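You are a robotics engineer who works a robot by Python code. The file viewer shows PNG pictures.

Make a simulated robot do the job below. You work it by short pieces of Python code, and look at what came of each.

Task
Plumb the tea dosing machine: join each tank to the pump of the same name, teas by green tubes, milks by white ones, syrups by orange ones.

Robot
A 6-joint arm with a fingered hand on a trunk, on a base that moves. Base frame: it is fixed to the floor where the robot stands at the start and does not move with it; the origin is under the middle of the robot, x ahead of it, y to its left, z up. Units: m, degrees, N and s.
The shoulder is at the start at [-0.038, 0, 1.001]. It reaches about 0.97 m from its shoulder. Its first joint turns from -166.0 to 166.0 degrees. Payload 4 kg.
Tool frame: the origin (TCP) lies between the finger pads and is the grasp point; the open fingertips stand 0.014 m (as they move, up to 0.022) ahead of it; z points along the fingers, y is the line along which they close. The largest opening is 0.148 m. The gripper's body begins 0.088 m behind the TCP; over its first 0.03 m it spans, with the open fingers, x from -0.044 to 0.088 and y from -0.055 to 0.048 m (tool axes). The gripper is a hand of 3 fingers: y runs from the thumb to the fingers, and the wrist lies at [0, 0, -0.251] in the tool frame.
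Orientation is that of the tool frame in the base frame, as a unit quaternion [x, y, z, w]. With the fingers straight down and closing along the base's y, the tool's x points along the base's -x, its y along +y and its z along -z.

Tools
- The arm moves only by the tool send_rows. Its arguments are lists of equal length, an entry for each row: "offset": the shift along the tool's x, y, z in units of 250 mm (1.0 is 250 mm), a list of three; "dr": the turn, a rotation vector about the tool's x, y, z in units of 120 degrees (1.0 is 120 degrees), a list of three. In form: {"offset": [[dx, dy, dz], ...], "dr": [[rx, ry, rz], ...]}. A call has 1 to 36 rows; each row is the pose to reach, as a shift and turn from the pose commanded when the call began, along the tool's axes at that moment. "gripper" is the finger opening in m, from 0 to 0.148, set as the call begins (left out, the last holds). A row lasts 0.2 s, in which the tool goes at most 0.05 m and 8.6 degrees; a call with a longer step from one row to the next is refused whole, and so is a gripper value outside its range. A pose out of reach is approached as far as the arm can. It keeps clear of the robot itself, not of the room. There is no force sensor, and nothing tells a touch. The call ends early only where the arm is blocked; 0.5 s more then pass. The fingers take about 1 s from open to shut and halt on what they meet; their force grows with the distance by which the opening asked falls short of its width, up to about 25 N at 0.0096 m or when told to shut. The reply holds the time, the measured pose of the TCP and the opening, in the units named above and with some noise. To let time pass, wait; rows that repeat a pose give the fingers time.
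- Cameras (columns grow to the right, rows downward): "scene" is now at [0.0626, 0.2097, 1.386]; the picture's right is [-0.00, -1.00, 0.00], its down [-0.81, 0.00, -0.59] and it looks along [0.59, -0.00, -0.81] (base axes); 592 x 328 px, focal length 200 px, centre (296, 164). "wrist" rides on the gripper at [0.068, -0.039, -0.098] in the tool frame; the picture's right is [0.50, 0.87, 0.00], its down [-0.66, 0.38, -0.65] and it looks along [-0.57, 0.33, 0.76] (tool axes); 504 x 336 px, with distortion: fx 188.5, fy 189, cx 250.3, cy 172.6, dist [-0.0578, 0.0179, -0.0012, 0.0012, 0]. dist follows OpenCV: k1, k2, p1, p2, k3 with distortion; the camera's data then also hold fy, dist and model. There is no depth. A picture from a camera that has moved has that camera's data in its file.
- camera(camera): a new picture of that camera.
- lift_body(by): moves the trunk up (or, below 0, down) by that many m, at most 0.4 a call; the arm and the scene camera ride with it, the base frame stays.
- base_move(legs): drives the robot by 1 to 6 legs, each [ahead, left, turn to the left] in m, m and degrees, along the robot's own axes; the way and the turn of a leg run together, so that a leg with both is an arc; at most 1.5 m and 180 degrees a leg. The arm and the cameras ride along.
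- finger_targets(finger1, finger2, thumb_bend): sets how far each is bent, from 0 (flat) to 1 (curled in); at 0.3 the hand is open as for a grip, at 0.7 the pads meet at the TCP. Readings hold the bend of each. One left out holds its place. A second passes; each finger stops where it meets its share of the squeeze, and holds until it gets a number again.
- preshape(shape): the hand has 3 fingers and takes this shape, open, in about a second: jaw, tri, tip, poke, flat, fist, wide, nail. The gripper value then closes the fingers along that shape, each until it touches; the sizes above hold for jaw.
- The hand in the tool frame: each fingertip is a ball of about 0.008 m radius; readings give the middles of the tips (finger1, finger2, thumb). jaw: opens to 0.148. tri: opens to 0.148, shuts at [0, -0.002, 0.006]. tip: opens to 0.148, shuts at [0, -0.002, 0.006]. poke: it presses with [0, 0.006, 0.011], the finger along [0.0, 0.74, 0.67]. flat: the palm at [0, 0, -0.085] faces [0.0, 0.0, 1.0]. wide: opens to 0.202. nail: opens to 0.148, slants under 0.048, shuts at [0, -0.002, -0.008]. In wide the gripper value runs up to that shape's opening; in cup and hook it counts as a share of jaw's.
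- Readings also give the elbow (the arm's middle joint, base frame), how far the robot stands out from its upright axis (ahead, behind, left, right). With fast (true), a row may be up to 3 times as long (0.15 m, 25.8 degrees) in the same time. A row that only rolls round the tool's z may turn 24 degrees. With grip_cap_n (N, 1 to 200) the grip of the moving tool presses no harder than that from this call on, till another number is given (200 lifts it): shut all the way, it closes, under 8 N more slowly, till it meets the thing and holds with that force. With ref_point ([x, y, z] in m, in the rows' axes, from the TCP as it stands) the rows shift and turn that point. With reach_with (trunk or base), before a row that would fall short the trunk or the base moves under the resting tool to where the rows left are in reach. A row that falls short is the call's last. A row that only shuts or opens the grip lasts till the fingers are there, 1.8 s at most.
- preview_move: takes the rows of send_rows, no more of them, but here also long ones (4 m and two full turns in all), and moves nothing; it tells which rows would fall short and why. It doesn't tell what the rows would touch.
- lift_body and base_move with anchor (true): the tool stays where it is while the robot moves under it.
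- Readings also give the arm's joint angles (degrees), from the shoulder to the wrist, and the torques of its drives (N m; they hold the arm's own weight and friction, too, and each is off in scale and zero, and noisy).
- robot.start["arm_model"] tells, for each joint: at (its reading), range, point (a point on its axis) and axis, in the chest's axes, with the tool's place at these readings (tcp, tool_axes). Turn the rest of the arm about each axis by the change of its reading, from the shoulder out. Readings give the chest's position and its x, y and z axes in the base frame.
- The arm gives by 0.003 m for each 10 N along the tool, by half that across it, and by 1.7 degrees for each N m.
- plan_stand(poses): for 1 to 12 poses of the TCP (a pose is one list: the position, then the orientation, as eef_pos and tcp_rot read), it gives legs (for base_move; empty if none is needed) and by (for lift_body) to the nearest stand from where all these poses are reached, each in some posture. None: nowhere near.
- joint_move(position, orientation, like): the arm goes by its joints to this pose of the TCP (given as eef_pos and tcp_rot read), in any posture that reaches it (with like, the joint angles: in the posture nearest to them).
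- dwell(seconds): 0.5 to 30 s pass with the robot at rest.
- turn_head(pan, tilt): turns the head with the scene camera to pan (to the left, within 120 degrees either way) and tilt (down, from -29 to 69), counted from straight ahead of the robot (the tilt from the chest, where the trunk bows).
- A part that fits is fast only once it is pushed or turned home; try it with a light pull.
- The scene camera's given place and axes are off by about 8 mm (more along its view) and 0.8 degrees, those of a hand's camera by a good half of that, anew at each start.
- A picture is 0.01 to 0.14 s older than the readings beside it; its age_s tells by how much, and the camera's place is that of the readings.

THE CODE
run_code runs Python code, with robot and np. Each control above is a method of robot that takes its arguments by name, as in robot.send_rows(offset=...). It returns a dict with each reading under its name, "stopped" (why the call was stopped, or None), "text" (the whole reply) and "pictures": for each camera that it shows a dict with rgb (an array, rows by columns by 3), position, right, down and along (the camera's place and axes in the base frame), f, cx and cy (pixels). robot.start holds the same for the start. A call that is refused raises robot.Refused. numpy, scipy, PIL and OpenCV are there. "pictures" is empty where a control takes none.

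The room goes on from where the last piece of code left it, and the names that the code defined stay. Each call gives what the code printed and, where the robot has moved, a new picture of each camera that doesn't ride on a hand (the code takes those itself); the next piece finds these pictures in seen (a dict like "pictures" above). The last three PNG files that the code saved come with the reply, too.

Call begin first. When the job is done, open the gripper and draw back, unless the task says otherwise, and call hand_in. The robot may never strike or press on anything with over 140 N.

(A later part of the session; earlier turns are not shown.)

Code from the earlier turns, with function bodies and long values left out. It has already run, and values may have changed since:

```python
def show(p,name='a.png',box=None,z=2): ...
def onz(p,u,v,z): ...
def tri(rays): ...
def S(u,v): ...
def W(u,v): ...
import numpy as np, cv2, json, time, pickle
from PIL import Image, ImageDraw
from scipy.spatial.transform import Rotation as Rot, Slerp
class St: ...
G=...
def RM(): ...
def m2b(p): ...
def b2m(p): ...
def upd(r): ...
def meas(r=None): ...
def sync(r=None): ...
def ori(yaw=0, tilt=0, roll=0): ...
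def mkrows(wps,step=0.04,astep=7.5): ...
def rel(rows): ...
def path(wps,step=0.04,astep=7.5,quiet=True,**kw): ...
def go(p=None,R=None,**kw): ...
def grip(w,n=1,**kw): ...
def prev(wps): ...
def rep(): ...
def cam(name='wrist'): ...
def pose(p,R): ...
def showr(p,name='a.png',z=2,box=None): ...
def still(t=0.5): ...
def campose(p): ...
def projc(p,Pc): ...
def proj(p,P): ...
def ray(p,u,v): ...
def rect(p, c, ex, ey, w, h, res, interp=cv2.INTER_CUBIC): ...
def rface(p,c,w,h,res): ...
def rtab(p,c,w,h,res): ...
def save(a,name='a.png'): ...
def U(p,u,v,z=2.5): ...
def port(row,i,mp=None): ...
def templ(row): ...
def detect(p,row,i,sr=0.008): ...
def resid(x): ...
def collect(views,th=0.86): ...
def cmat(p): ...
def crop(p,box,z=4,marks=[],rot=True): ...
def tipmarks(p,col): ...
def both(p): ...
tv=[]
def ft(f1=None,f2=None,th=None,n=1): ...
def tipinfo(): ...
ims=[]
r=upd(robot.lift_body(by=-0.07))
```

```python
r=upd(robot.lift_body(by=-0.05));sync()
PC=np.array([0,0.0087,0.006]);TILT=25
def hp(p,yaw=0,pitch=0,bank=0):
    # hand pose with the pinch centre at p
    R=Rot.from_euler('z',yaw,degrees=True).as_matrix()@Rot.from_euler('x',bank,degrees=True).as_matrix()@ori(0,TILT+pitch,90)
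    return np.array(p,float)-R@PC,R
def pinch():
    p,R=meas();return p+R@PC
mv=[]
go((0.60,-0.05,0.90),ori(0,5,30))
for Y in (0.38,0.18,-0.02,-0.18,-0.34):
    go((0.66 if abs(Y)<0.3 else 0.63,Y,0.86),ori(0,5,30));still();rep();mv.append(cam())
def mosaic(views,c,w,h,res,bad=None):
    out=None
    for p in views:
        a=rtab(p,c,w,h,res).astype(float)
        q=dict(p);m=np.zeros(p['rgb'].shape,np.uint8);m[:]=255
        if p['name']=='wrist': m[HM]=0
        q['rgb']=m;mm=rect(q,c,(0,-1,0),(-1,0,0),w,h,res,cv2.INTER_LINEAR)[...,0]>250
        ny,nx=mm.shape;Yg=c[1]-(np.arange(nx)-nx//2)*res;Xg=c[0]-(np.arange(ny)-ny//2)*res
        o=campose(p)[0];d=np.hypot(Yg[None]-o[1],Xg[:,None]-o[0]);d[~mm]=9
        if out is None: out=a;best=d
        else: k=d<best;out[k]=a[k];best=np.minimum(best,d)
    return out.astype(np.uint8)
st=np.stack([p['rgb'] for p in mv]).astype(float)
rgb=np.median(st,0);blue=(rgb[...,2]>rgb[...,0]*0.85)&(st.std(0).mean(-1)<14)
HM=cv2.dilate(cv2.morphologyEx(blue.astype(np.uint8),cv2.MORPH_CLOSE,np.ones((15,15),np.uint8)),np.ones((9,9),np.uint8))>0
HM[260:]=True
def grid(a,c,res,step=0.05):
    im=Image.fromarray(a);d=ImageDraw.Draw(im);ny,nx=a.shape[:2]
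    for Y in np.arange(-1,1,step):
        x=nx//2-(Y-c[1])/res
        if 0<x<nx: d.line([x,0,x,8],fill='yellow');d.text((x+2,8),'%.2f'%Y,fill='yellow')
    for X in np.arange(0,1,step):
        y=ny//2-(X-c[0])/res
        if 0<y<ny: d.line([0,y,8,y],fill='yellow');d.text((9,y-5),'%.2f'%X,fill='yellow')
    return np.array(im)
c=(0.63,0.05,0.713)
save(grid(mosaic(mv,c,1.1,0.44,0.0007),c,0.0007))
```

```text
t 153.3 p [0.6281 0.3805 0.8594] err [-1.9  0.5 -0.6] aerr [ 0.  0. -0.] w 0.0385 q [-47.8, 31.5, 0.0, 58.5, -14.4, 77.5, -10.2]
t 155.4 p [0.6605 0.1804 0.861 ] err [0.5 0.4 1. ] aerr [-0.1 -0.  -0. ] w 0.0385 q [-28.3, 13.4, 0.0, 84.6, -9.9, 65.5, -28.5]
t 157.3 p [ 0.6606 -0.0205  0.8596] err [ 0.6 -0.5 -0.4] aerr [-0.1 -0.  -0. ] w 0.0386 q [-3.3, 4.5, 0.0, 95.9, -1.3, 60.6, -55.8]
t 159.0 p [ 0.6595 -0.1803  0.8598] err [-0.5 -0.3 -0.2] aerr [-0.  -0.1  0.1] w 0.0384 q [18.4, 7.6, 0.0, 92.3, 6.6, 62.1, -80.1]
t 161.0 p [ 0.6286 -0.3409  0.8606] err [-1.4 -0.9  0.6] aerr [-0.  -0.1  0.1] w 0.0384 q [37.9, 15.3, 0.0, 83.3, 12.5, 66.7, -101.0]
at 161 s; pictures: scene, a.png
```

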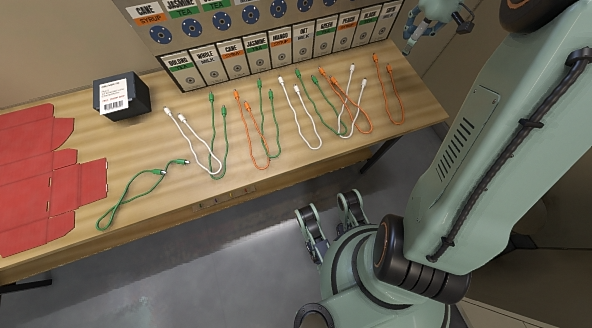

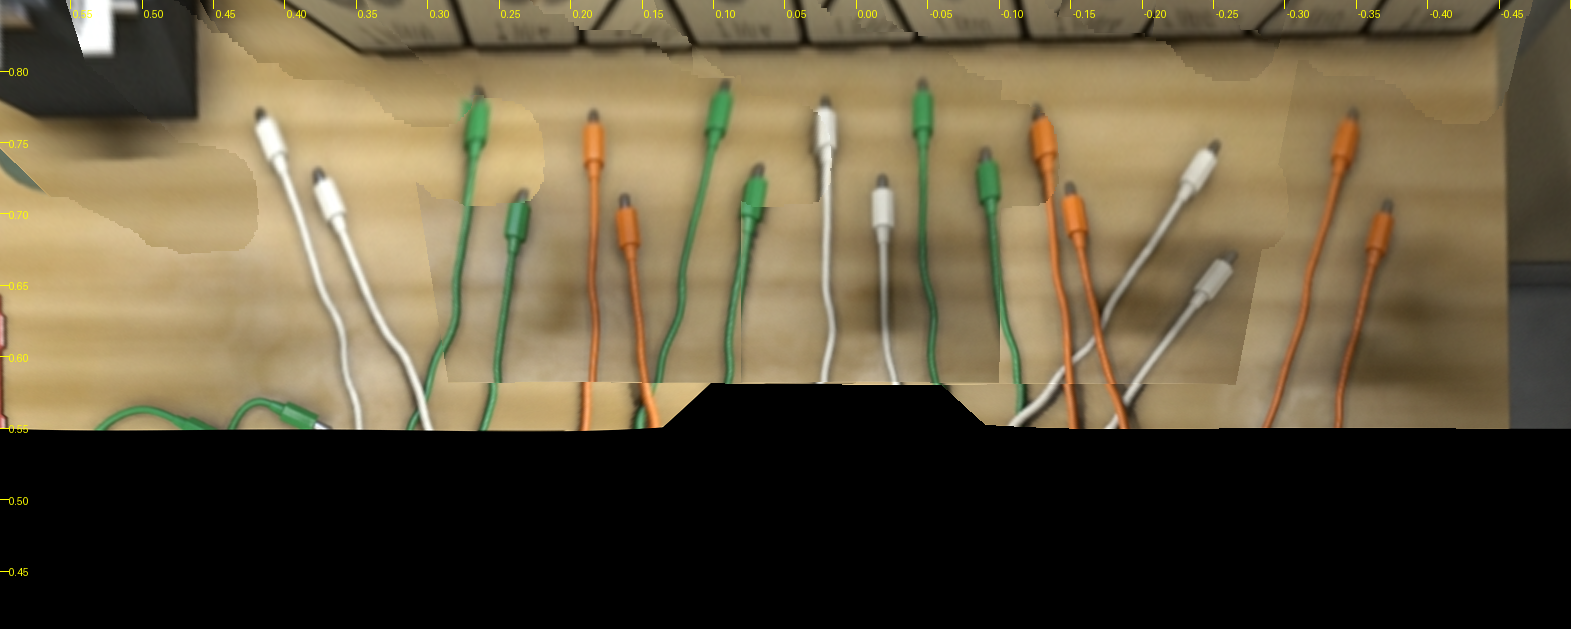

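```python
lib3=r'''
from scipy.optimize import least_squares
G.dims=getattr(G,'dims',np.array([0.012,0.004,0.025,0.0073,0.010,0.0038]))  # pin L,R body L,R relief L,R
def axis(yaw,pitch):
    y,p=np.radians(yaw),np.radians(pitch);return np.array([np.cos(y)*np.cos(p),np.sin(y)*np.cos(p),np.sin(p)])
_an=np.linspace(0,2*np.pi,24,endpoint=False)
def parts(p,f,a,dims=None,tube=0.008):
    Lp,Rp,Lb,Rb,Lr,Rr=G.dims if dims is None else dims
    e1=np.cross(a,[0,0,1.]);e1/=np.linalg.norm(e1);e2=np.cross(a,e1)
    ring=np.cos(_an)[:,None]*e1+np.sin(_an)[:,None]*e2
    def cyl(*sr): return np.vstack([f+a*s+ring*r for s,r in sr])
    L=[cyl((0,Rp),(Lp-0.001,Rp),(Lp,Rp-0.001)),cyl((0,Rb),(-Lb,Rb)),cyl((-Lb,Rr),(-Lb-Lr,Rr*0.9)),cyl((-Lb-Lr,0.0028),(-Lb-Lr-tube,0.0028))]
    out=[]
    for P in L:
        uv=proj(p,P);h=cv2.convexHull(uv.astype(np.float32),returnPoints=False)[:,0];out.append(uv[h])
    return out
from scipy.special import ndtr
def softmask(poly,xy,sig):
    e=np.roll(poly,-1,0)-poly;l=np.linalg.norm(e,axis=1);k=l>1e-4
    n=np.stack([e[k,1],-e[k,0]],1)/l[k,None];q=poly[k]
    if ((poly.mean(0)-q)*n).sum(1).mean()>0: n=-n
    d=(xy@n.T-(q*n).sum(1)).max(1)
    return ndtr(-d/sig),d
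def masks(p,f,a,xy,dims=None,sig=0.9):
    P=parts(p,f,a,dims);M=[softmask(q,xy,sig) for q in P]
    o=campose(p)[0];front=(o-f)@a>0
    mp=M[0][0];mb=M[1][0];mr=np.maximum(M[2][0],M[3][0])
    if front: mb=mb*(1-mp)
    else: mp=np.clip(mp-mb,0,1)
    mr=np.clip(mr-mb-mp,0,1)
    return np.stack([mp,mb,mr],1),np.min([m[1] for m in M[:3]],0),np.min([m[1] for m in M],0)
def fingermask(p):
    I=cv2.GaussianBlur(p['rgb'].astype(np.float32),(0,0),0.7)
    m=(I[...,2]>I[...,0]*1.12+1)&(I[...,2]>I[...,1]*0.9)
    m=cv2.morphologyEx(m.astype(np.uint8),cv2.MORPH_OPEN,np.ones((3,3),np.uint8))
    return cv2.dilate(m,np.ones((5,5),np.uint8))>0
def prep(p,f,a,dims=None,marg=4,extra=None):
    P=np.vstack(parts(p,f,a,dims));H,Wd=p['rgb'].shape[:2]
    x0,y0=np.maximum(P.min(0)-14,0).astype(int);x1,y1=np.minimum(P.max(0)+15,[Wd,H]).astype(int)
    xx,yy=np.meshgrid(np.arange(x0,x1),np.arange(y0,y1));xy=np.stack([xx.ravel(),yy.ravel()],1).astype(float)
    I=p['rgb'][y0:y1,x0:x1].astype(np.float32)
    m,d,dall=masks(p,f,a,xy,dims);d=d.reshape(xx.shape);dall=dall.reshape(xx.shape)
    fm=fingermask(p)
    if extra is not None: fm=fm|extra
    fm=fm[y0:y1,x0:x1]
    w=((dall>marg-1)&~fm).astype(np.float32)
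    bg=(cv2.GaussianBlur(I*w[...,None],(0,0),2.5)+1e-3*cv2.GaussianBlur(I*w[...,None],(0,0),8))/(cv2.GaussianBlur(w,(0,0),2.5)+1e-3*cv2.GaussianBlur(w,(0,0),8)+1e-12)[...,None]
    k=((d<marg)&(d>-3.5)&~fm).ravel()
    return dict(p=p,xy=xy[k],I=I.reshape(-1,3)[k].astype(float),bg=bg.reshape(-1,3)[k].astype(float))
def colours(D,f,a,dims=None):
    m=masks(D['p'],f,a,D['xy'],dims)[0];y=D['I']-D['bg']*(1-m.sum(1))[:,None]
    w=np.ones(len(y))
    for _ in range(3):
        A=m*w[:,None];c=np.linalg.solve(A.T@m+1e-2*np.eye(3),A.T@y+1e-2*np.array([[70,65,55.]]*3))
        w=1/(1+(np.linalg.norm(y-m@c,axis=1)/20)**2)
    D['c']=c
def pres(D,f,a,dims=None,lum=0.3):
    m=masks(D['p'],f,a,D['xy'],dims)[0]
    J=D['bg']*(1-m.sum(1))[:,None]+m@D['c'];r=D['I']-J
    u=J/(np.linalg.norm(J,axis=1,keepdims=True)+1e-6)
    r=r-(1-lum)*u*(r*u).sum(1,keepdims=True)
    return r.ravel()/6.
def fitplug(views,x0,sig,iters=4,fitdims=False,fn=None,extra=None):
    # x=(X,Y,Z in m, yaw, pitch); sig: prior widths; fn(p,x)->(f,a)
    fn=fn or (lambda p,x:(x[:3],axis(x[3],x[4])))
    x0=np.array(x0,float);sig=np.array(sig,float);sc=np.array([1e-3]*3+[1,1.])
    if fitdims: x0=np.r_[x0,G.dims];sig=np.r_[sig,[0.003]*6];sc=np.r_[sc,[1e-3]*6]
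    x=x0.copy()
    for it in range(iters):
        dm=x[5:] if fitdims else None
        Ds=[prep(p,*fn(p,x),dm,marg=6 if it==0 else 4,extra=extra) for p in views]
        for D in Ds: colours(D,*fn(D['p'],x),dm)
        def F(z):
            y=x+z*sc;dm=y[5:] if fitdims else None
            r=np.concatenate([pres(D,*fn(D['p'],y),dm) for D in Ds])
            r=np.sign(r)*np.sqrt(2*(np.sqrt(1+r*r)-1))
            return np.r_[r*0.5,(y-x0)/sig]
        s_=least_squares(F,np.zeros(len(x)),diff_step=None,max_nfev=12,jac=lambda z:np.stack([(F(z+0.03*e)-F(z-0.03*e))/0.06 for e in np.eye(len(z))],1))
        x=x+s_.x*sc
    G.fit=dict(cost=float(np.sqrt((s_.fun**2).mean())*2),sd=np.sqrt(np.diag(np.linalg.inv(s_.jac.T@s_.jac))),c=Ds[0]['c'])
    return x
def overlay(p,f,a,z=6,half=40,col='yellow',more=[],cen=None):
    P=parts(p,f,a);c=proj(p,f-0.008*a if cen is None else cen).astype(int)
    box=(c[0]-half,c[1]-half,c[0]+half,c[1]+half)
    M=[(np.vstack([q,q[:1]]),0,col) for q in P[:3]]+more
    return crop(p,box,z,M,rot=p['name']=='wrist')
'''
exec(lib3);open('lib3.py','w').write(lib3)
t0=time.time()
xa=fitplug(tv,[0.697,-0.371,0.715,-9,0],[.005,.005,.005,10,5],5,True);print(xa.round(4),G.fit)
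xb=fitplug(tv,[0.761,-0.346,0.715,-12,0],[.005,.005,.005,10,5],5,True);print(xb.round(4),G.fit,time.time()-t0)
G.dims=(xa[5:]+xb[5:])/2
save(np.vstack([np.hstack([overlay(p,x[:3],axis(*x[3:5]),4) for p in tv]) for x in (xa,xb)]))
```

```text
[ 6.95700e-01 -3.68900e-01  7.13200e-01 -1.33294e+01  6.05920e+00
  1.24000e-02  3.20000e-03  2.34000e-02  8.30000e-03  1.15000e-02
  4.90000e-03] {'cost': 0.8529068648540262, 'sd': array([0.08798006, 0.08909161, 0.20650349, 0.24113463, 0.54855467,
       0.26899813, 0.12417028, 0.14681456, 0.05676844, 0.20173796,
       0.09123508]), 'c': array([[ 77.5542369 ,  71.98597101,  64.09615532],
       [113.81357193,  63.24995319,  27.23033388],
       [125.27614704,  70.79098463,  35.24798183]])}
[ 7.58300e-01 -3.45400e-01  7.11200e-01 -1.49211e+01 -2.62950e+00
  1.26000e-02  6.60000e-03  2.31000e-02  8.50000e-03  9.80000e-03
  4.90000e-03] {'cost': 0.9592798282358115, 'sd': array([0.15737878, 0.13505701, 0.23926075, 0.40552465, 0.66817435,
       0.33746836, 0.20444092, 0.20182285, 0.05794825, 0.27989295,
       0.12055508]), 'c': array([[ 75.42730423,  64.28847139,  47.29167669],
       [135.80274276,  75.36668512,  28.74329846],
       [144.00464419,  84.86380191,  43.70990584]])} 27.403798818588257
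at 161 s; pictures: a.png
```

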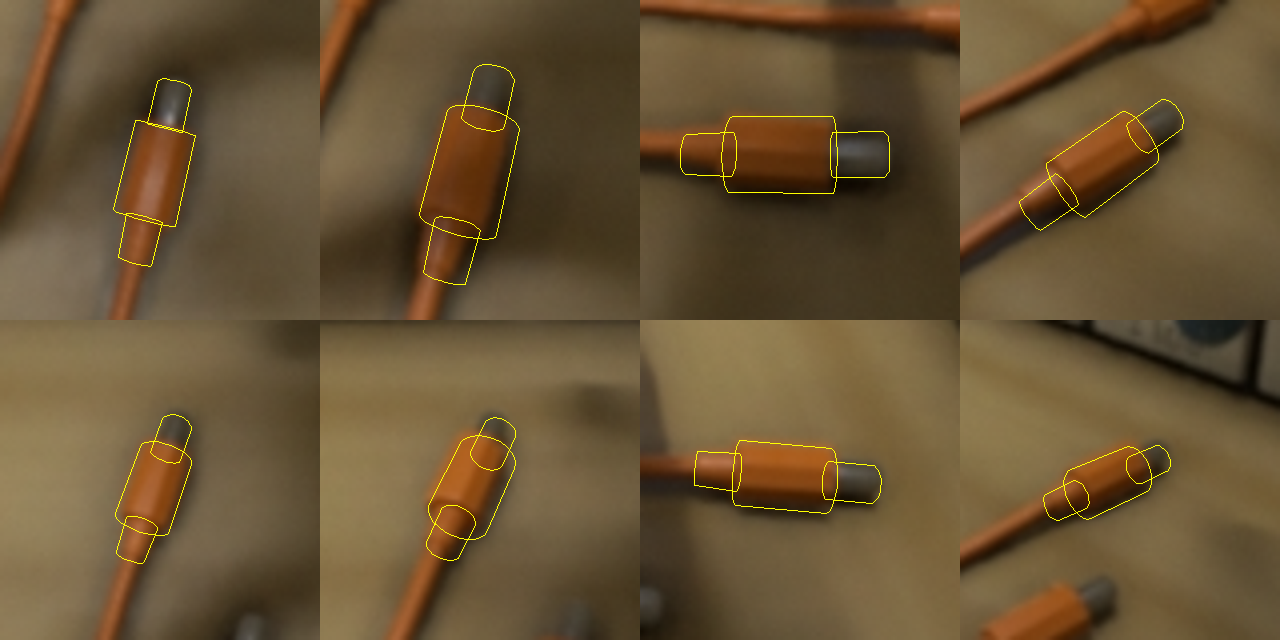

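```python
G.dims=np.array([0.0125,0.0045,0.0235,0.008,0.0105,0.0047])
AM=robot.start['arm_model']
def fk(q):
    R=np.eye(3);t=np.zeros(3);ax=[];pt=[]
    for j in range(7):
        a=np.array(AM['axis'][j]);p=np.array(AM['point'][j])
        ax.append(R@a);pt.append(R@p+t)
        if np.linalg.norm(a)>0.5:
            Rj=Rot.from_rotvec(a/np.linalg.norm(a)*np.radians(q[j]-AM['at'][j])).as_matrix()
            t=t+R@(p-Rj@p);R=R@Rj
    return R@np.array(AM['tcp'])+t,R@np.array(AM['tool_axes']).T,np.array(ax),np.array(pt)
def jac(r=None):
    r=r or G.last;p,R,ax,pt=fk(r['joint angles']);Cc=RM().T@np.array(r['chest axes']).T
    return Cc@np.cross(ax,p-pt).T
def torq(n=2):
    T=[G.last['joint torques']]
    for _ in range(n-1): still();T.append(G.last['joint torques'])
    return np.mean(T,0)
def force(tq,t0):
    J=jac();w=np.array([1,1,0,1,4,4,4.])
    return -np.linalg.lstsq((J*w).T,(np.array(tq)-t0)*w,rcond=None)[0]
def fine(p,R,tol=0.0005,n=4,verbose=False):
    # bring the measured pose onto the wanted one; the tracked command keeps the offset
    p=np.array(p,float)
    for i in range(n):
        mp_,mR=meas();e=p-mp_;er=Rot.from_matrix(R@mR.T).as_rotvec()
        if verbose: print('  fine',(e*1000).round(1),np.degrees(er).round(1))
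        if np.linalg.norm(e)<tol and np.linalg.norm(er)<0.008: break
        c=G.cp+e*0.8;cR=Rot.from_rotvec(er*0.8).as_matrix()@G.cR
        go(c,cR)
    return (p-meas()[0])*1000
p_,R_,_,_=fk(G.last['joint angles']);print(b2m(np.array(G.last['chest axes']).T@p_+G.last['chest position']),meas()[0])
go(*hp((0.62,-0.36,0.82)));go(*hp((0.585,-0.40,0.76)));rep();ft(0.62,0.62)
go(*hp((0.585,-0.40,0.726)));rep();t0=torq(3)
z=0.726
for i in range(16):
    z-=0.0015;go(*hp((0.585,-0.40,z)));F=force(torq(2),t0)
    print(round(z,4),pinch().round(4),F.round(1),tipinfo())
    if F[2]>6 or pinch()[2]-z>0.004: break
showr(cam(),'a.png',2)
go(*hp((0.585,-0.40,0.76)));rep()
```

```text
[ 0.62878853 -0.34186749  0.85930802] [ 0.62863641 -0.34086121  0.8606    ]
t 164.4 p [ 0.5739 -0.3997  0.7632] err [-0.7  0.3  1.4] aerr [-0.1 -0.2  0.1] w 0.0384 q [52.4, 16.2, 0.0, 108.0, 49.6, 40.8, -86.4]
t 166.0 p [ 0.5733 -0.4     0.728 ] err [-1.3 -0.   0.2] aerr [-0.2 -0.1 -0. ] w 0.0362 q [51.4, 19.5, 0.0, 109.4, 54.0, 37.2, -91.4]
0.7245 [ 0.5831 -0.4009  0.7266] [ 0.  -0.2 -0.2] r [22.8 23.  29.2] z [  6.2   5.9 -37.9] gap 24.6 mid [-0.1 10.6  6. ] bend [0.62, 0.62, 1.0]
0.723 [ 0.5844 -0.3994  0.7234] [-0.3 -0.   0. ] r [22.8 23.  29.4] z [  6.2   5.9 -38.7] gap 24.6 mid [-0.1 10.6  6. ] bend [0.62, 0.62, 1.0]
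0.7215 [ 0.5843 -0.4011  0.7219] [ 0.  -0.1 -0.3] r [22.8 23.  29.7] z [  6.2   5.9 -39. ] gap 24.6 mid [-0.1 10.6  6. ] bend [0.62, 0.62, 1.0]
0.72 [ 0.5844 -0.3994  0.7216] [-0.3  0.   0.3] r [22.8 23.  29.5] z [  6.2   5.9 -37.2] gap 24.6 mid [-0.1 10.6  6. ] bend [0.62, 0.62, 1.0]
0.7185 [ 0.584  -0.4     0.7183] [-0.4 -0.1  0.3] r [22.8 23.  29.1] z [  6.2   5.9 -38.8] gap 24.6 mid [-0.1 10.6  6. ] bend [0.62, 0.62, 1.0]
0.717 [ 0.5836 -0.4006  0.7176] [-0.4  0.   0.4] r [22.8 23.  29.7] z [  6.2   5.9 -37.9] gap 24.6 mid [-0.1 10.6  6. ] bend [0.62, 0.62, 1.0]
0.7155 [ 0.5843 -0.4004  0.7159] [-0.3 -0.2  0.2] r [22.8 23.  29.3] z [  6.2   5.9 -39.8] gap 24.6 mid [-0.1 10.6  6. ] bend [0.62, 0.62, 1.0]
0.714 [ 0.5853 -0.3996  0.7152] [-0.4 -0.1  0.2] r [22.8 23.  29.5] z [  6.2   5.9 -38.4] gap 24.6 mid [-0.1 10.6  6. ] bend [0.62, 0.62, 1.0]
0.7125 [ 0.5833 -0.4005  0.7143] [ 0.4 -0.4  2.3] r [21.9 22.5 28.7] z [  6.5   5.1 -38.4] gap 22.4 mid [-0.4 11.2  5.8] bend [0.62, 0.62, 1.0]
0.711 [ 0.5834 -0.4011  0.714 ] [-0.9 -0.9  6.6] r [22.9 22.3 28.7] z [  5.5   5.8 -38.4] gap 22.9 mid [ 0.8 11.4  5.6] bend [0.62, 0.62, 1.0]
t 178.3 p [ 0.5733 -0.4004  0.7608] err [-1.3 -0.4 -1. ] aerr [-0.3 -0.1 -0. ] w 0.0368 q [52.3, 16.2, 0.0, 108.1, 49.6, 40.5, -86.4]
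at 178 s; pictures: scene, a.png
```

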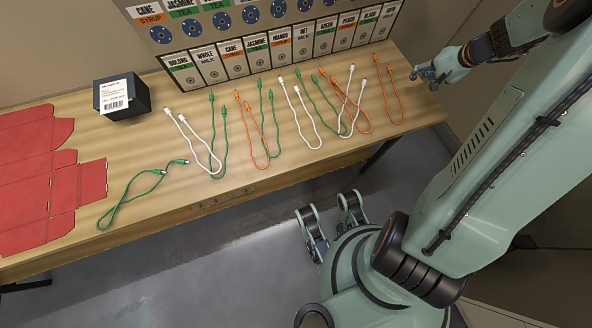

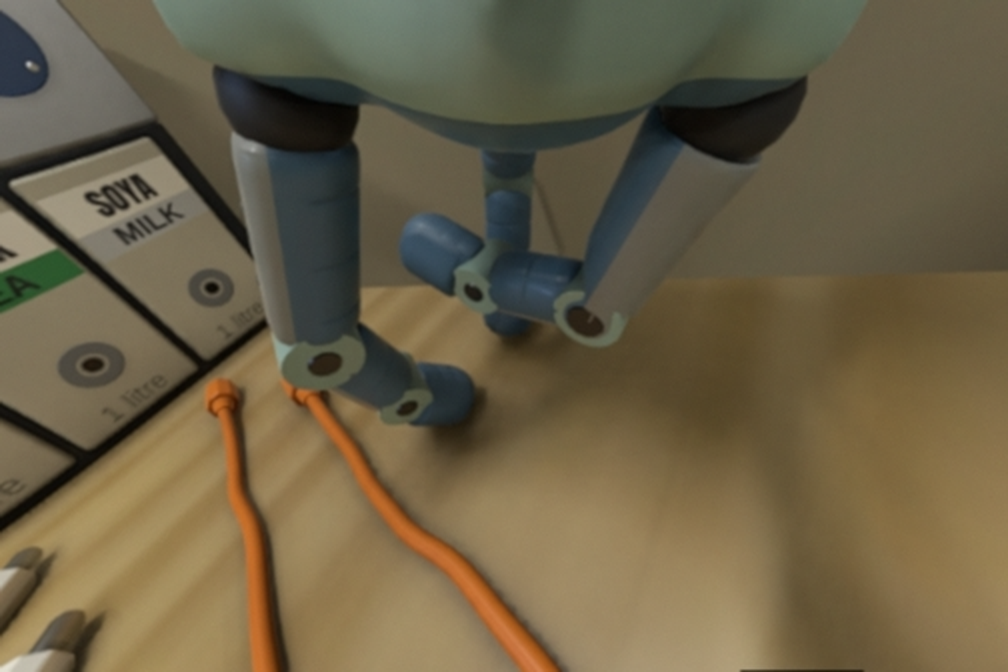

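```python
p=G.shots[-1];tp,tR=p['tcp']
e1=np.array([np.cos(np.radians(30)),0.5,0]);nl=np.array([0.5,-np.cos(np.radians(30)),0])
for nm,(u,v) in dict(PIP=(323,363),DIP=(407,408),PIPedge=(277,345),prox=(233,140)).items():
    o,d=U(p,u,v,2);o=tR.T@(o-tp);d=tR.T@d
    for off in (0.008,):
        x=o+d*(off-o@nl)/(d@nl);xc=x-off*nl
        w=ori(0,25,90)@(x-PC);print(nm,'r',round(x@e1,4),'z',round(x[2],4),'rel pinch',w.round(4),(ori(0,25,90)@(xc-PC)).round(4))
# better pose estimate: mean of the sources
def cmat(p):
    if p['name']=='wrist':
        tp,tR=p['tcp'];o1=tp+tR@G.mo;C1=tR@G.mR
        o2=np.array(p['position'],float);C2=np.array([p['right'],p['down'],p['along']],float).T
        return (o1+o2)/2,(C1+C2)/2
    return np.array(p['position'],float), np.array([p['right'],p['down'],p['along']],float).T
sol=least_squares(resid,np.r_[G.cal['wrist'],G.mp],loss='soft_l1',f_scale=0.4,x_scale=0.01)
e=resid(sol.x).reshape(-1,2);print('rms',np.sqrt((e**2).mean()).round(3),(sol.x[:3]*1000).round(2),np.degrees(sol.x[3:6]).round(2),sol.x[6:].round(5))
G.cal['wrist']=sol.x[:6].copy();G.mp=sol.x[6:].copy()
BACK=0.016;ZA=0.713;ZG=0.7152
x=np.array([0.7583,-0.3454,ZA,-14,0]);a=axis(x[3],0);g=x[:3]-BACK*a
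go(*hp((0.70,-0.36,0.78)))
go(*hp((g[0]-0.01,g[1],0.75),x[3]));still();h1=cam()
go(*hp((g[0],g[1],0.735),x[3]));still();h2=cam();rep()
t0=time.time();x=fitplug([h1,h2],x,[.005,.005,.0003,8,0.3],3);print(x.round(4),G.fit,time.time()-t0)
save(np.hstack([overlay(p,x[:3],axis(*x[3:5]),5,60) for p in (h1,h2)]))
```

```text
PIP r 0.0526 z -0.0409 rel pinch [-0.0101  0.0496  0.047 ] [-0.0038  0.0456  0.0499]
DIP r 0.0396 z -0.0091 rel pinch [-0.0026  0.0383  0.0155] [0.0037 0.0343 0.0184]
PIPedge r 0.0581 z -0.0508 rel pinch [-0.0118  0.0544  0.0571] [-0.0055  0.0504  0.0601]
prox r 0.0477 z -0.0883 rel pinch [-0.0324  0.0453  0.0889] [-0.0261  0.0413  0.0918]
rms 0.379 [ 1.42  4.22 -8.94] [-0.45  0.16  0.13] [0.81291 0.30879 0.75292 0.90537 0.07795 0.01669]
t 181.9 p [ 0.7327 -0.3404  0.7376] err [ 0.1 -1.4  0.8] aerr [ 0.1  0.2 -0. ] w 0.0368 q [31.6, 24.6, 0.0, 92.4, 28.1, 29.4, -36.9]
[  0.759   -0.3442   0.7128 -14.3526  -0.1844] {'cost': 0.7474633407419423, 'sd': array([0.25268098, 0.23716021, 0.25343333, 0.33783067, 0.29488532]), 'c': array([[ 66.42599495,  64.6431363 ,  62.74615846],
       [110.60584863,  60.91549015,  21.85041072],
       [ 99.29153877,  52.01747882,  18.6560628 ]])} 2.540092945098877
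at 182 s; pictures: scene, a.png
```

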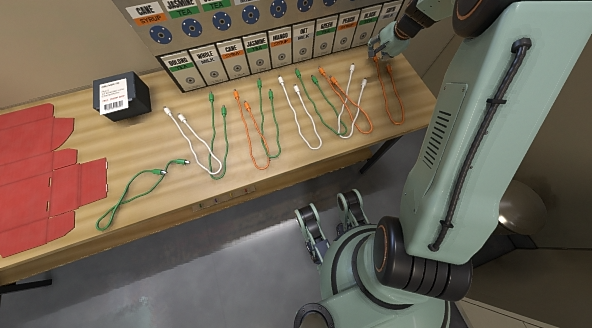

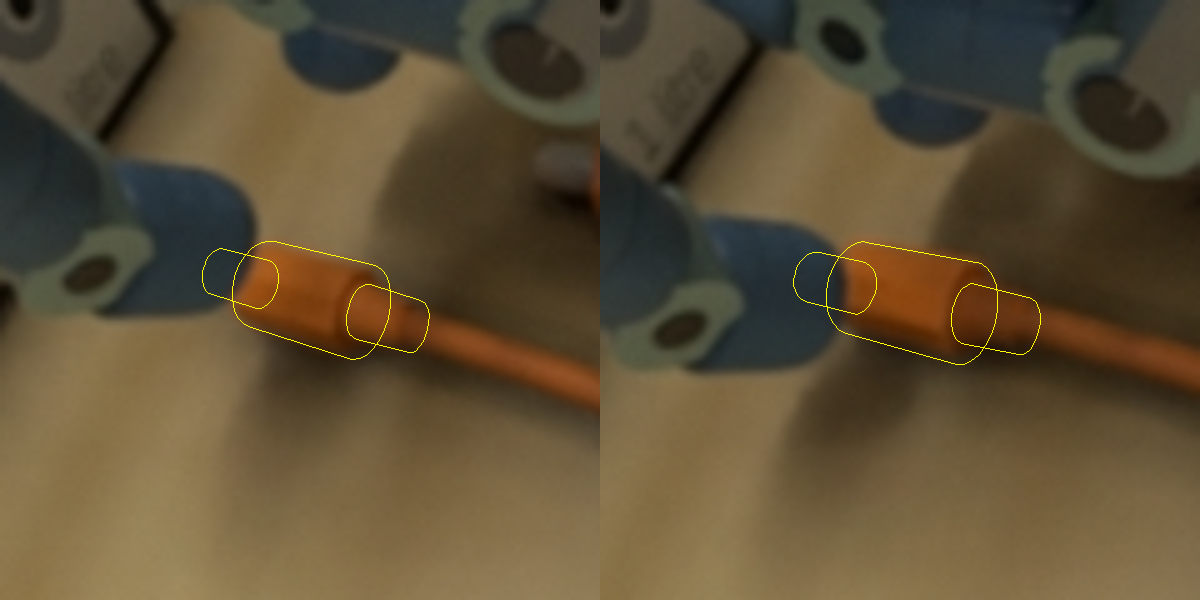

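```python
a=axis(x[3],0);g=x[:3]-BACK*a;g[2]=ZG
t0=torq(1)
go(*hp(g+[0,0,0.005],x[3]));go(*hp(g,x[3]));print(pinch().round(4),g.round(4),force(torq(2),t0).round(1))
k1=cam()
ft(0.70,0.70,None,2);print(tipinfo(),force(torq(2),t0).round(1));k2=cam()
go(*hp(g+[0,0,0.01],x[3]),step=0.005);go(*hp(g+[-0.01,0,0.04],x[3]),step=0.015);still();print(tipinfo());k3=cam()
def nominal(p,back=BACK):
    tp,tR=p['tcp'];Rp=tR@ori(0,TILT,90).T;return tp+tR@PC+Rp@np.array([back,0,-0.0015]),Rp[:,0]
save(np.hstack([overlay(p,*nominal(p),5,45) for p in (k1,k2,k3)]))
```

```text
[ 0.7434 -0.3407  0.7167] [ 0.7435 -0.3403  0.7152] [-0.3  0.1  0.4]
r [14.1 14.5 30. ] z [ 10.1  10.2 -38.8] gap 10.2 mid [ 0.   5.6 10.1] bend [0.65, 0.65, 1.0] [1.1 0.5 9.2]
r [12.9 13.7 28.4] z [ 10.1   9.9 -39.3] gap 9.1 mid [-0.4  4.4 10. ] bend [0.65, 0.65, 1.0]
at 188 s; pictures: scene, a.png
```

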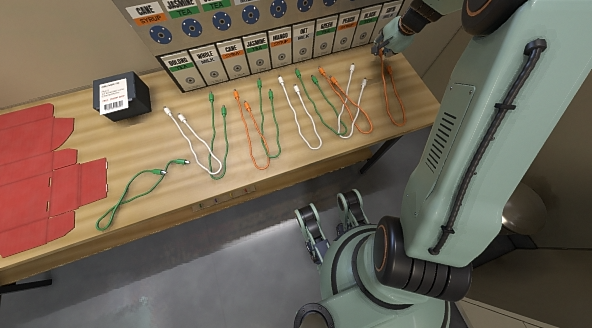

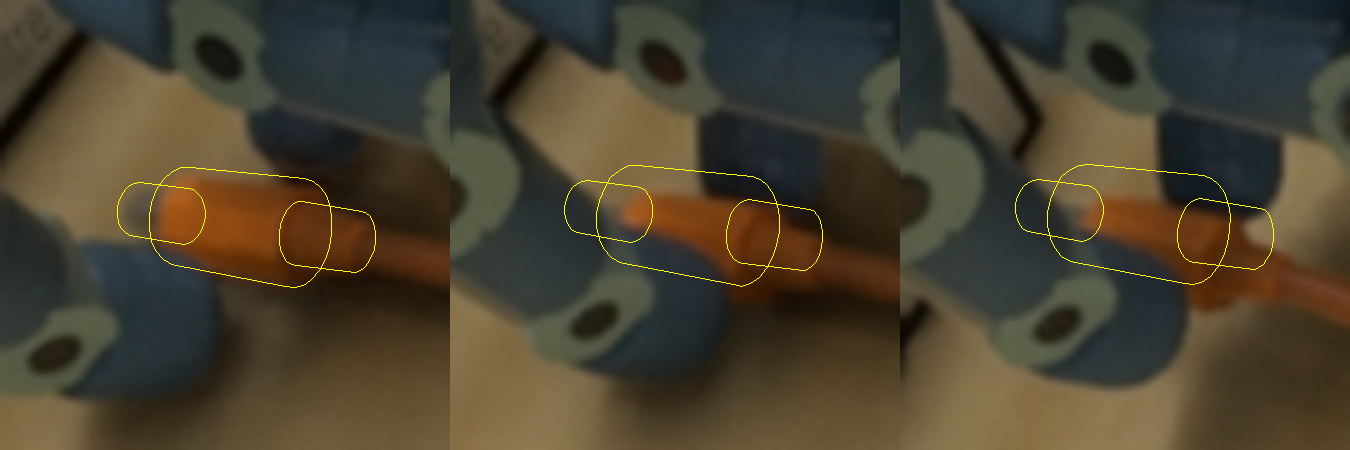

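```python
FY=np.degrees(np.arctan(G.mp[5]));NF=axis(FY,0)
PT=port('T',8);print(PT,FY)
go(*hp(PT-0.07*NF+[0,0,0.004],FY),step=0.025);still();rep();k4=cam();print(tipinfo())
def pmark(p,P,r=0.0045,col='cyan'):
    return (proj(p,np.array([P+r*np.array([0,np.cos(t),np.sin(t)]) for t in np.linspace(0,6.283,25)])),0,col)
def enh(a,g=0.65):
    a=a.astype(float);return (255*np.clip(a/np.percentile(a,99.5),0,1)**g).astype(np.uint8)
save(np.hstack([enh(crop(k,(215,110,315,200),7)) for k in (k3,k4)]))
save(crop(k4,(150,60,400,280),4,[pmark(k4,PT)]),'b.png')
```

```text
[ 0.82201279 -0.23684222  0.75291927] 0.9559666859055703
t 190.1 p [ 0.741  -0.2378  0.7592] err [-0.6  0.4  0.5] aerr [-0.1 -0.1 -0.2] w 0.0409 q [24.0, 18.3, 0.0, 98.0, 30.2, 30.7, -46.0]
r [12.9 13.7 29.5] z [ 10.1   9.9 -38.9] gap 9.1 mid [-0.4  4.4 10. ] bend [0.65, 0.65, 1.0]
at 190 s; pictures: scene, a.png, b.png
```

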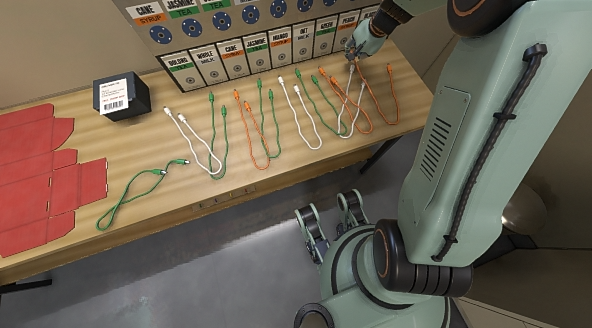

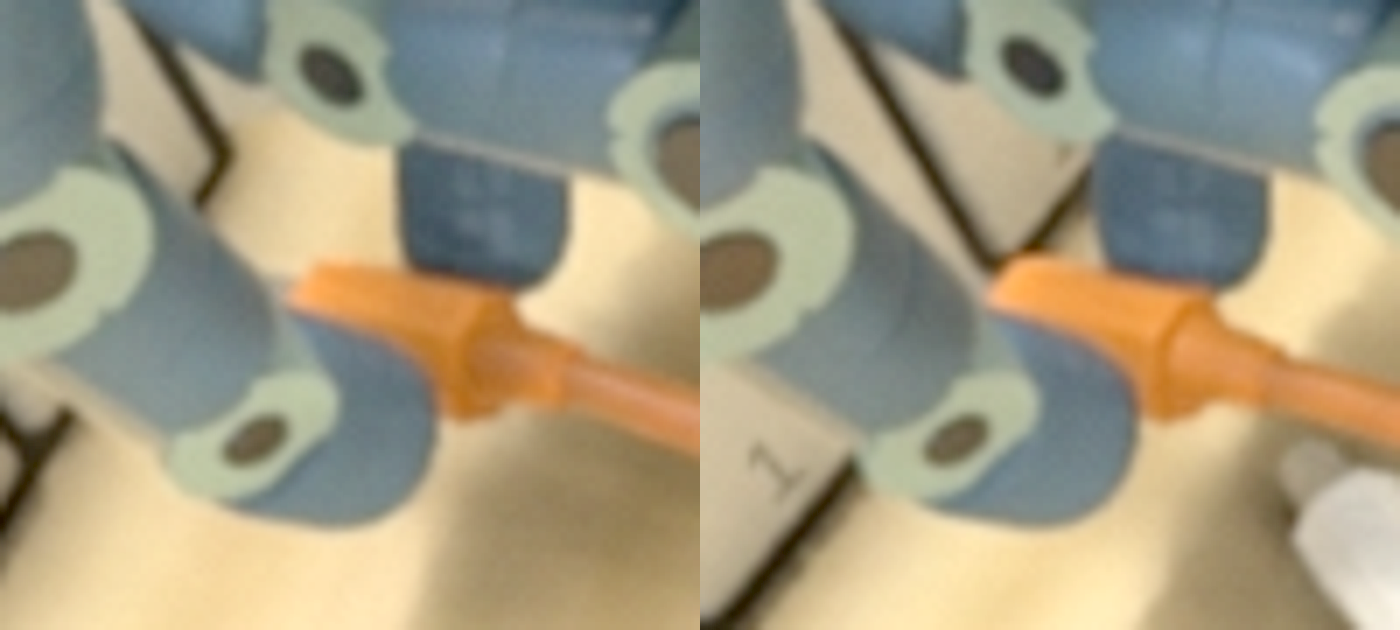

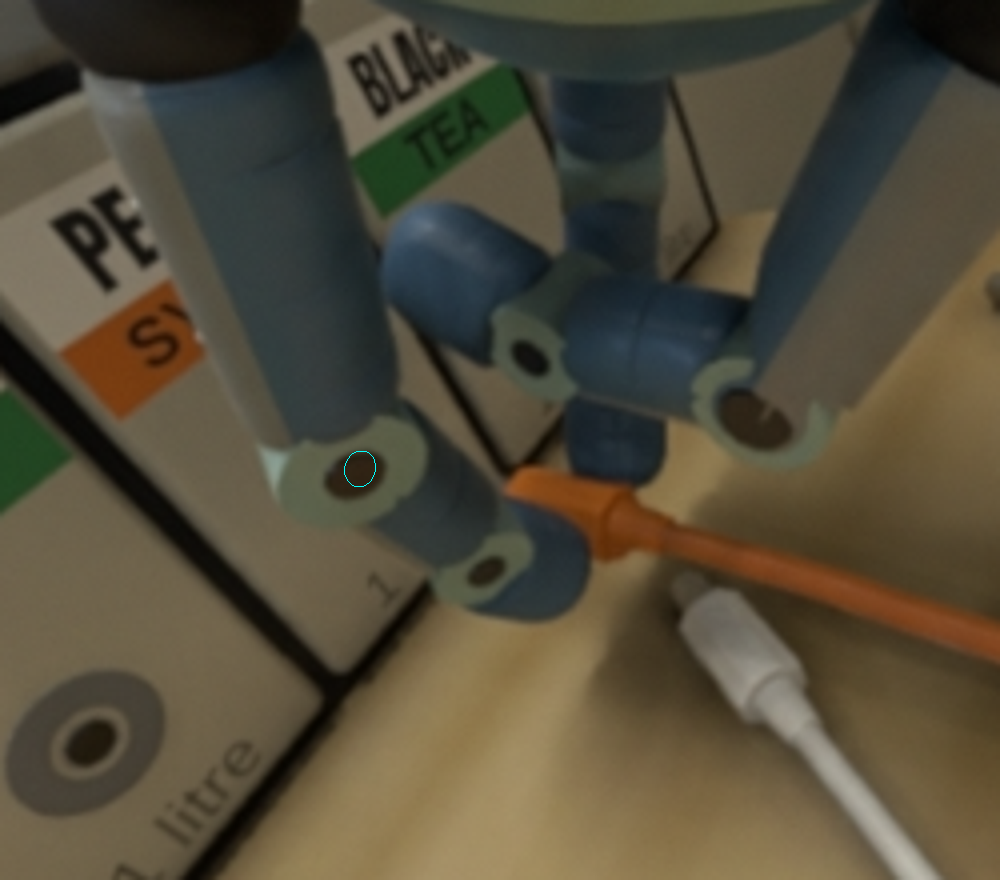

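```python
poly=np.array([(110,130),(200,215),(270,285),(300,305),(360,325),(410,355),(440,410),(440,470),(400,520),(300,535),(150,500),(0,380),(0,0),(100,0)],float)
F1=np.zeros((336,504),np.uint8);cv2.fillPoly(F1,[np.round(np.stack([314.5-poly[:,0]/7,199.5-poly[:,1]/7],1)*8).astype(np.int32)],1,shift=3)
F1=cv2.dilate(F1,np.ones((3,3),np.uint8))>0
_fm=fingermask
G.usefm=True
def fingermask(p): return _fm(p) if G.usefm else np.zeros(p['rgb'].shape[:2],bool)
PC2=np.array([0,0.0045,0.010]);RH=ori(0,TILT,90)
def toolpose(p):
    o,C=cmat(p);U_,_,Vt=np.linalg.svd(C);tR=U_@Vt@G.mR.T;return o-tR@G.mo,tR
def plug_tool(x):
    a=axis(x[3],x[4]);f=np.array([0,x[1],x[2]])+a*x[0]
    return PC2+RH.T@f,RH.T@a
def inhand(p,x):
    tp,tR=toolpose(p);f,a=plug_tool(x);return tp+tR@f,tR@a
def fithand(views,x0=(0.0175,0,-0.001,0,0),sig=(0.004,0.0005,0.003,2,6),iters=4):
    G.usefm=False
    try: return fitplug(views,x0,sig,iters,fn=inhand,extra=F1)
    finally: G.usefm=True
ims=[]
for k in (k2,k3,k4):
    xh=fithand([k]);print((xh[:3]*1000).round(1),xh[3:].round(1),G.fit['sd'].round(2),G.fit['cost'])
    f,a=inhand(k,xh);print(' world',f.round(4),a.round(3))
    ims.append(enh(overlay(k,f,a,7,33)))
save(np.hstack(ims))
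for i in (7,9): print(i,detect(k4,'T',i,0.004))
```

```text
[19.1 -0.3 -2.4] [-0.4 -4.7] [0.53 0.45 0.5  1.05 1.08] 0.6417731100953525
 world [ 0.7596 -0.3451  0.71  ] [ 0.963 -0.257 -0.076]
[18.6 -1.  -5. ] [-3.3 -1.5] [0.49 0.42 0.53 0.83 1.03] 0.6209233134186469
 world [ 0.7494 -0.347   0.7445] [ 0.951 -0.307 -0.027]
[18.4 -1.  -4.8] [-1.9  1.9] [0.45 0.4  0.52 0.88 1.16] 0.7049564596881001
 world [ 0.7683 -0.2389  0.7485] [ 0.999 -0.02   0.036]
7 (array([376.44448076,  93.79318318]), 0.9490230679512024, array([0.00000000e+00, 3.34577209e-04, 5.31084418e-05]))
9 None
at 190 s; pictures: a.png
```

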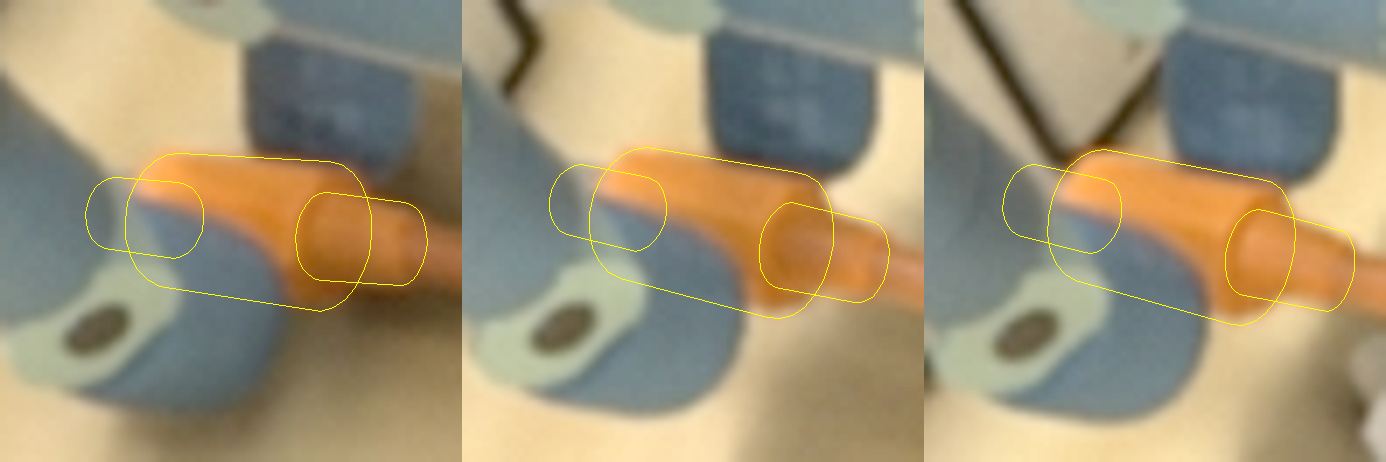

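```python
def hand_for(xh,tip,yaw=None,pitch=0):
    yaw=FY if yaw is None else yaw
    f,a=plug_tool(xh);t=f+a*G.dims[0]
    R=Rot.from_euler('z',yaw,degrees=True).as_matrix()@Rot.from_euler('y',xh[4]-pitch,degrees=True).as_matrix()@Rot.from_euler('z',-xh[3],degrees=True).as_matrix()@RH
    return np.array(tip)-R@t,R
def portoff(p,row,i):
    L=[]
    for r_,j in [(row,i-1),(row,i),(row,i+1)]:
        if 1<=j<=10:
            d=detect(p,r_,j,0.005)
            if d and d[1]>0.88: L.append((j,d[2],d[1]))
    return L
def look(row,i,xh,fit=True):
    k=cam()
    if fit: xh=fithand([k],x0=(xh[0],0,xh[2],0,xh[4]),iters=3)
    L=portoff(k,row,i);dl=np.mean([l[1] for l in L],0) if L else np.zeros(3)
    f,a=inhand(k,xh);e=f+a*G.dims[0]-(port(row,i)+dl)
    print(' hand',(xh[:3]*1000).round(1),xh[3:].round(1),'ports',[(l[0],(l[1][1:]*1000).round(1).tolist()) for l in L],'tip-port',(e*1000).round(1),'axis yaw,pitch',np.degrees([np.arctan2(a[1],a[0]),np.arcsin(a[2])]).round(1))
    return k,xh,e
go(*hand_for(xh,PT-0.015*NF),step=0.015);still()
k,xh,e=look('T',8,xh)
go(*hand_for(xh,PT-0.005*NF),step=0.01);still()
k,xh,e=look('T',8,xh)
go(G.cp-np.array([0,e[1],e[2]]));still()
k,xh,e=look('T',8,xh)
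t0=torq(3);c0=G.cp.copy();m0=meas()[0]
ims=[enh(overlay(k,*inhand(k,xh),6,36))]
for n in range(1,16):
    go(c0+NF*0.0015*n);F=force(torq(1),t0)
    print(n,'cmd depth',round(e[0]*1000+1.5*n,1),'meas',((meas()[0]-m0+e)*1000).round(1),'F',F.round(1))
    if F[0]<-6: break
k,xh2,e2=look('T',8,xh);print(tipinfo())
ims.append(enh(overlay(k,*inhand(k,xh2),6,36,more=[pmark(k,PT),pmark(k,PT,0.014)])));ims.append(enh(crop(k,(225,110,297,182),6)));save(np.hstack(ims))
```

```text
hand [19.3 -1.4 -5.5] [-3.1 -0.3] ports [(7, [-0.4, -1.1])] tip-port [-14.8  -1.4  -1.6] axis yaw,pitch [-0.3 -2.1]
 hand [18.8 -1.2 -5.2] [-2.7  0.4] ports [(7, [-0.3, 0.1])] tip-port [-5.8 -0.1  1.6] axis yaw,pitch [1.1 0.7]
 hand [18.8 -1.1 -5.1] [-2.5  0.6] ports [(7, [0.2, -0.2])] tip-port [-5.7 -0.   0.1] axis yaw,pitch [1.3 0.8]
1 cmd depth -4.2 meas [-4.  -0.6 -0.1] F [-0.5 -0.   0.5]
2 cmd depth -2.7 meas [-2.6  0.8  0.1] F [-0.3 -0.1 -0.3]
3 cmd depth -1.2 meas [-2.1  1.5 -0.5] F [ 0.1 -0.2 -0.3]
4 cmd depth 0.3 meas [ 1.3  0.7 -0.4] F [-0.5 -0.1  0.1]
5 cmd depth 1.8 meas [2.2 0.6 0.6] F [ 0.4 -0.1  0.1]
6 cmd depth 3.3 meas [ 4.3 -0.1  0.6] F [-0.4 -0.1 -0.8]
7 cmd depth 4.8 meas [ 6.2 -0.5 -0.4] F [-1.1  0.1 -1. ]
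8 cmd depth 6.3 meas [5.4 1.3 0.3] F [-1.9 -0.3 -0.9]
9 cmd depth 7.8 meas [ 7.4  0.9 -0.3] F [-3.2 -0.5 -0.7]
10 cmd depth 9.3 meas [ 9.4  0.8 -0.3] F [-4.1  0.  -1.3]
11 cmd depth 10.8 meas [10.2  0.5  1.8] F [-5.1  0.2 -0.2]
12 cmd depth 12.3 meas [12.4 -0.8  0.4] F [-4.3 -0.2 -0.7]
13 cmd depth 13.8 meas [13.  -0.7  0.8] F [-5.3 -0.3 -0.2]
14 cmd depth 15.3 meas [14.7  0.5  0. ] F [-6.8 -0.1 -0.6]
 hand [13.3 -1.4 -6.4] [-3.4  0.9] ports [(7, [0.2, -0.3])] tip-port [ 8.4 -0.5 -0.6] axis yaw,pitch [0.4 0.9]
r [12.6 12.2 28.3] z [  9.4   8.4 -38.1] gap 8.9 mid [0.2 0.1 8.9] bend [0.66, 0.67, 1.0]
at 202 s; pictures: scene, a.png
```

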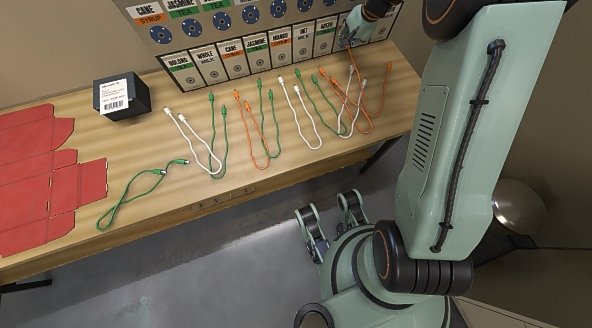

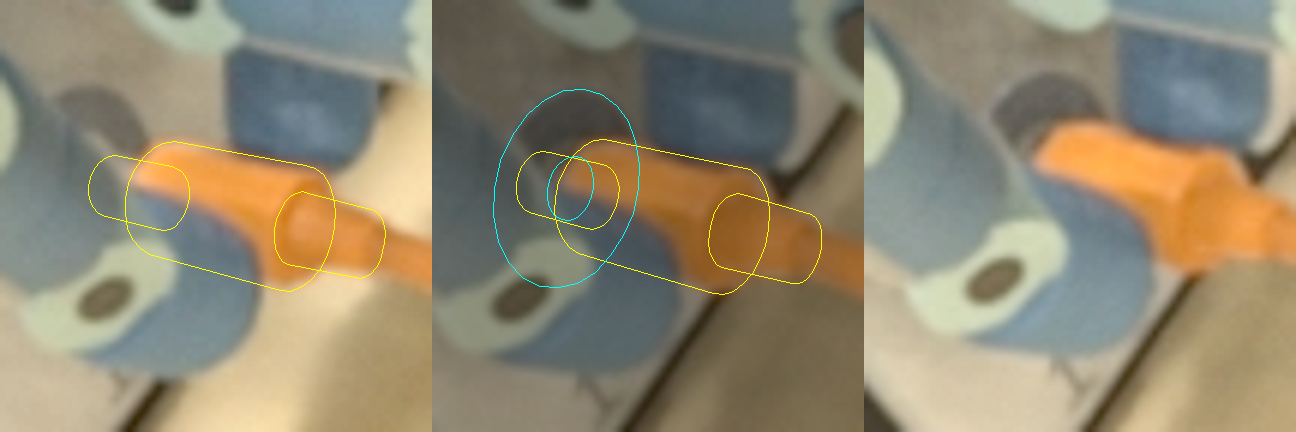

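```python
ims=[]
xh=xh2
for n in range(15,23):
    go(c0+NF*0.0015*n);F=force(torq(2),t0)
    print(n,'cmd depth',round(e[0]*1000+1.5*n,1),'F',F.round(1),tipinfo())
    k,xh,e2=look('T',8,xh)
    ims.append(enh(crop(k,(215,105,297,182),4.5,[pmark(k,PT,0.008)])))
    if F[0]<-11 or e2[0]>0.0125: break
save(np.hstack(ims[-4:]))
```

```text
15 cmd depth 16.8 F [-6.6  0.2 -0.9] r [12.6 12.2 29.6] z [  9.4   8.4 -38.1] gap 8.9 mid [0.2 0.1 8.9] bend [0.66, 0.67, 1.0]
 hand [12.4 -1.2 -6.5] [-2.8  1.5] ports [(7, [0.2, -0.3])] tip-port [ 9.  -0.1 -0.7] axis yaw,pitch [1.  1.6]
16 cmd depth 18.3 F [-6.9  0.1 -0.1] r [12.6 12.1 29.5] z [  9.4   8.  -38.5] gap 8.8 mid [ 0.3 -0.   8.7] bend [0.66, 0.68, 1.0]
 hand [11.1 -1.  -7. ] [-2.2  2.2] ports [(7, [-0.7, 0.8])] tip-port [ 9.6  0.1 -1. ] axis yaw,pitch [1.6 2.3]
17 cmd depth 19.8 F [-5.5  0.1  0.1] r [12.1 10.4 28.8] z [ 10.1   8.6 -38. ] gap 6.5 mid [ 0.9 -0.6  9.4] bend [0.66, 0.68, 1.0]
 hand [ 9.1 -0.7 -8.2] [-1.6  5.1] ports [(7, [0.2, -1.3])] tip-port [8.  0.1 0.7] axis yaw,pitch [2.2 5.2]
18 cmd depth 21.3 F [-4.9  0.1 -0.3] r [12.5 10.4 28.9] z [  8.9   8.6 -38.3] gap 6.9 mid [ 1.1 -0.3  8.8] bend [0.67, 0.68, 1.0]
 hand [ 7.7 -0.7 -9.2] [-1.5  5. ] ports [(7, [-0.5, -0.4])] tip-port [ 9.4  0.1 -0.8] axis yaw,pitch [2.3 5.2]
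19 cmd depth 22.8 F [-5.3  0.1  1.4] r [10.6 10.1 25.4] z [  9.2   7.3 -40. ] gap 4.8 mid [0.3 0.6 8.2] bend [0.67, 0.69, 1.0]
 hand [  6.3  -1.  -10.6] [-1.2  5.1] ports [(7, [-0.1, 0.3])] tip-port [ 9.3 -0.3 -1.4] axis yaw,pitch [2.5 5.3]
20 cmd depth 24.3 F [-5.2  0.1  1.8] r [10.6  9.9 26.7] z [  9.2   6.2 -41.1] gap 4.8 mid [0.3 0.  7.7] bend [0.67, 0.69, 1.0]
 hand [  5.5  -1.1 -10.9] [-1.3  4.6] ports [(7, [-0.7, 1.2])] tip-port [10.  -0.4 -2.3] axis yaw,pitch [2.4 4.9]
21 cmd depth 25.8 F [-6.1 -0.8  2.3] r [10.   9.9 25.9] z [  9.6   6.2 -41.8] gap 4.2 mid [ 0.  -0.1  7.9] bend [0.68, 0.69, 1.0]
 hand [  3.7  -1.7 -11.6] [-2.4  2.9] ports [(7, [-0.5, -0.0])] tip-port [ 9.4 -1.2 -2.9] axis yaw,pitch [1.2 3.2]
22 cmd depth 27.3 F [-6.7 -0.7  3.3] r [ 9.5  8.8 26.2] z [  8.6   6.9 -44.7] gap 2.4 mid [ 0.3 -0.4  7.8] bend [0.68, 0.69, 1.0]
 hand [  1.   -2.3 -11.9] [-2.2  2.8] ports [(7, [-0.1, 0.3])] tip-port [ 7.8 -1.3 -2.2] axis yaw,pitch [1.5 3.2]
at 210 s; pictures: scene, a.png
```

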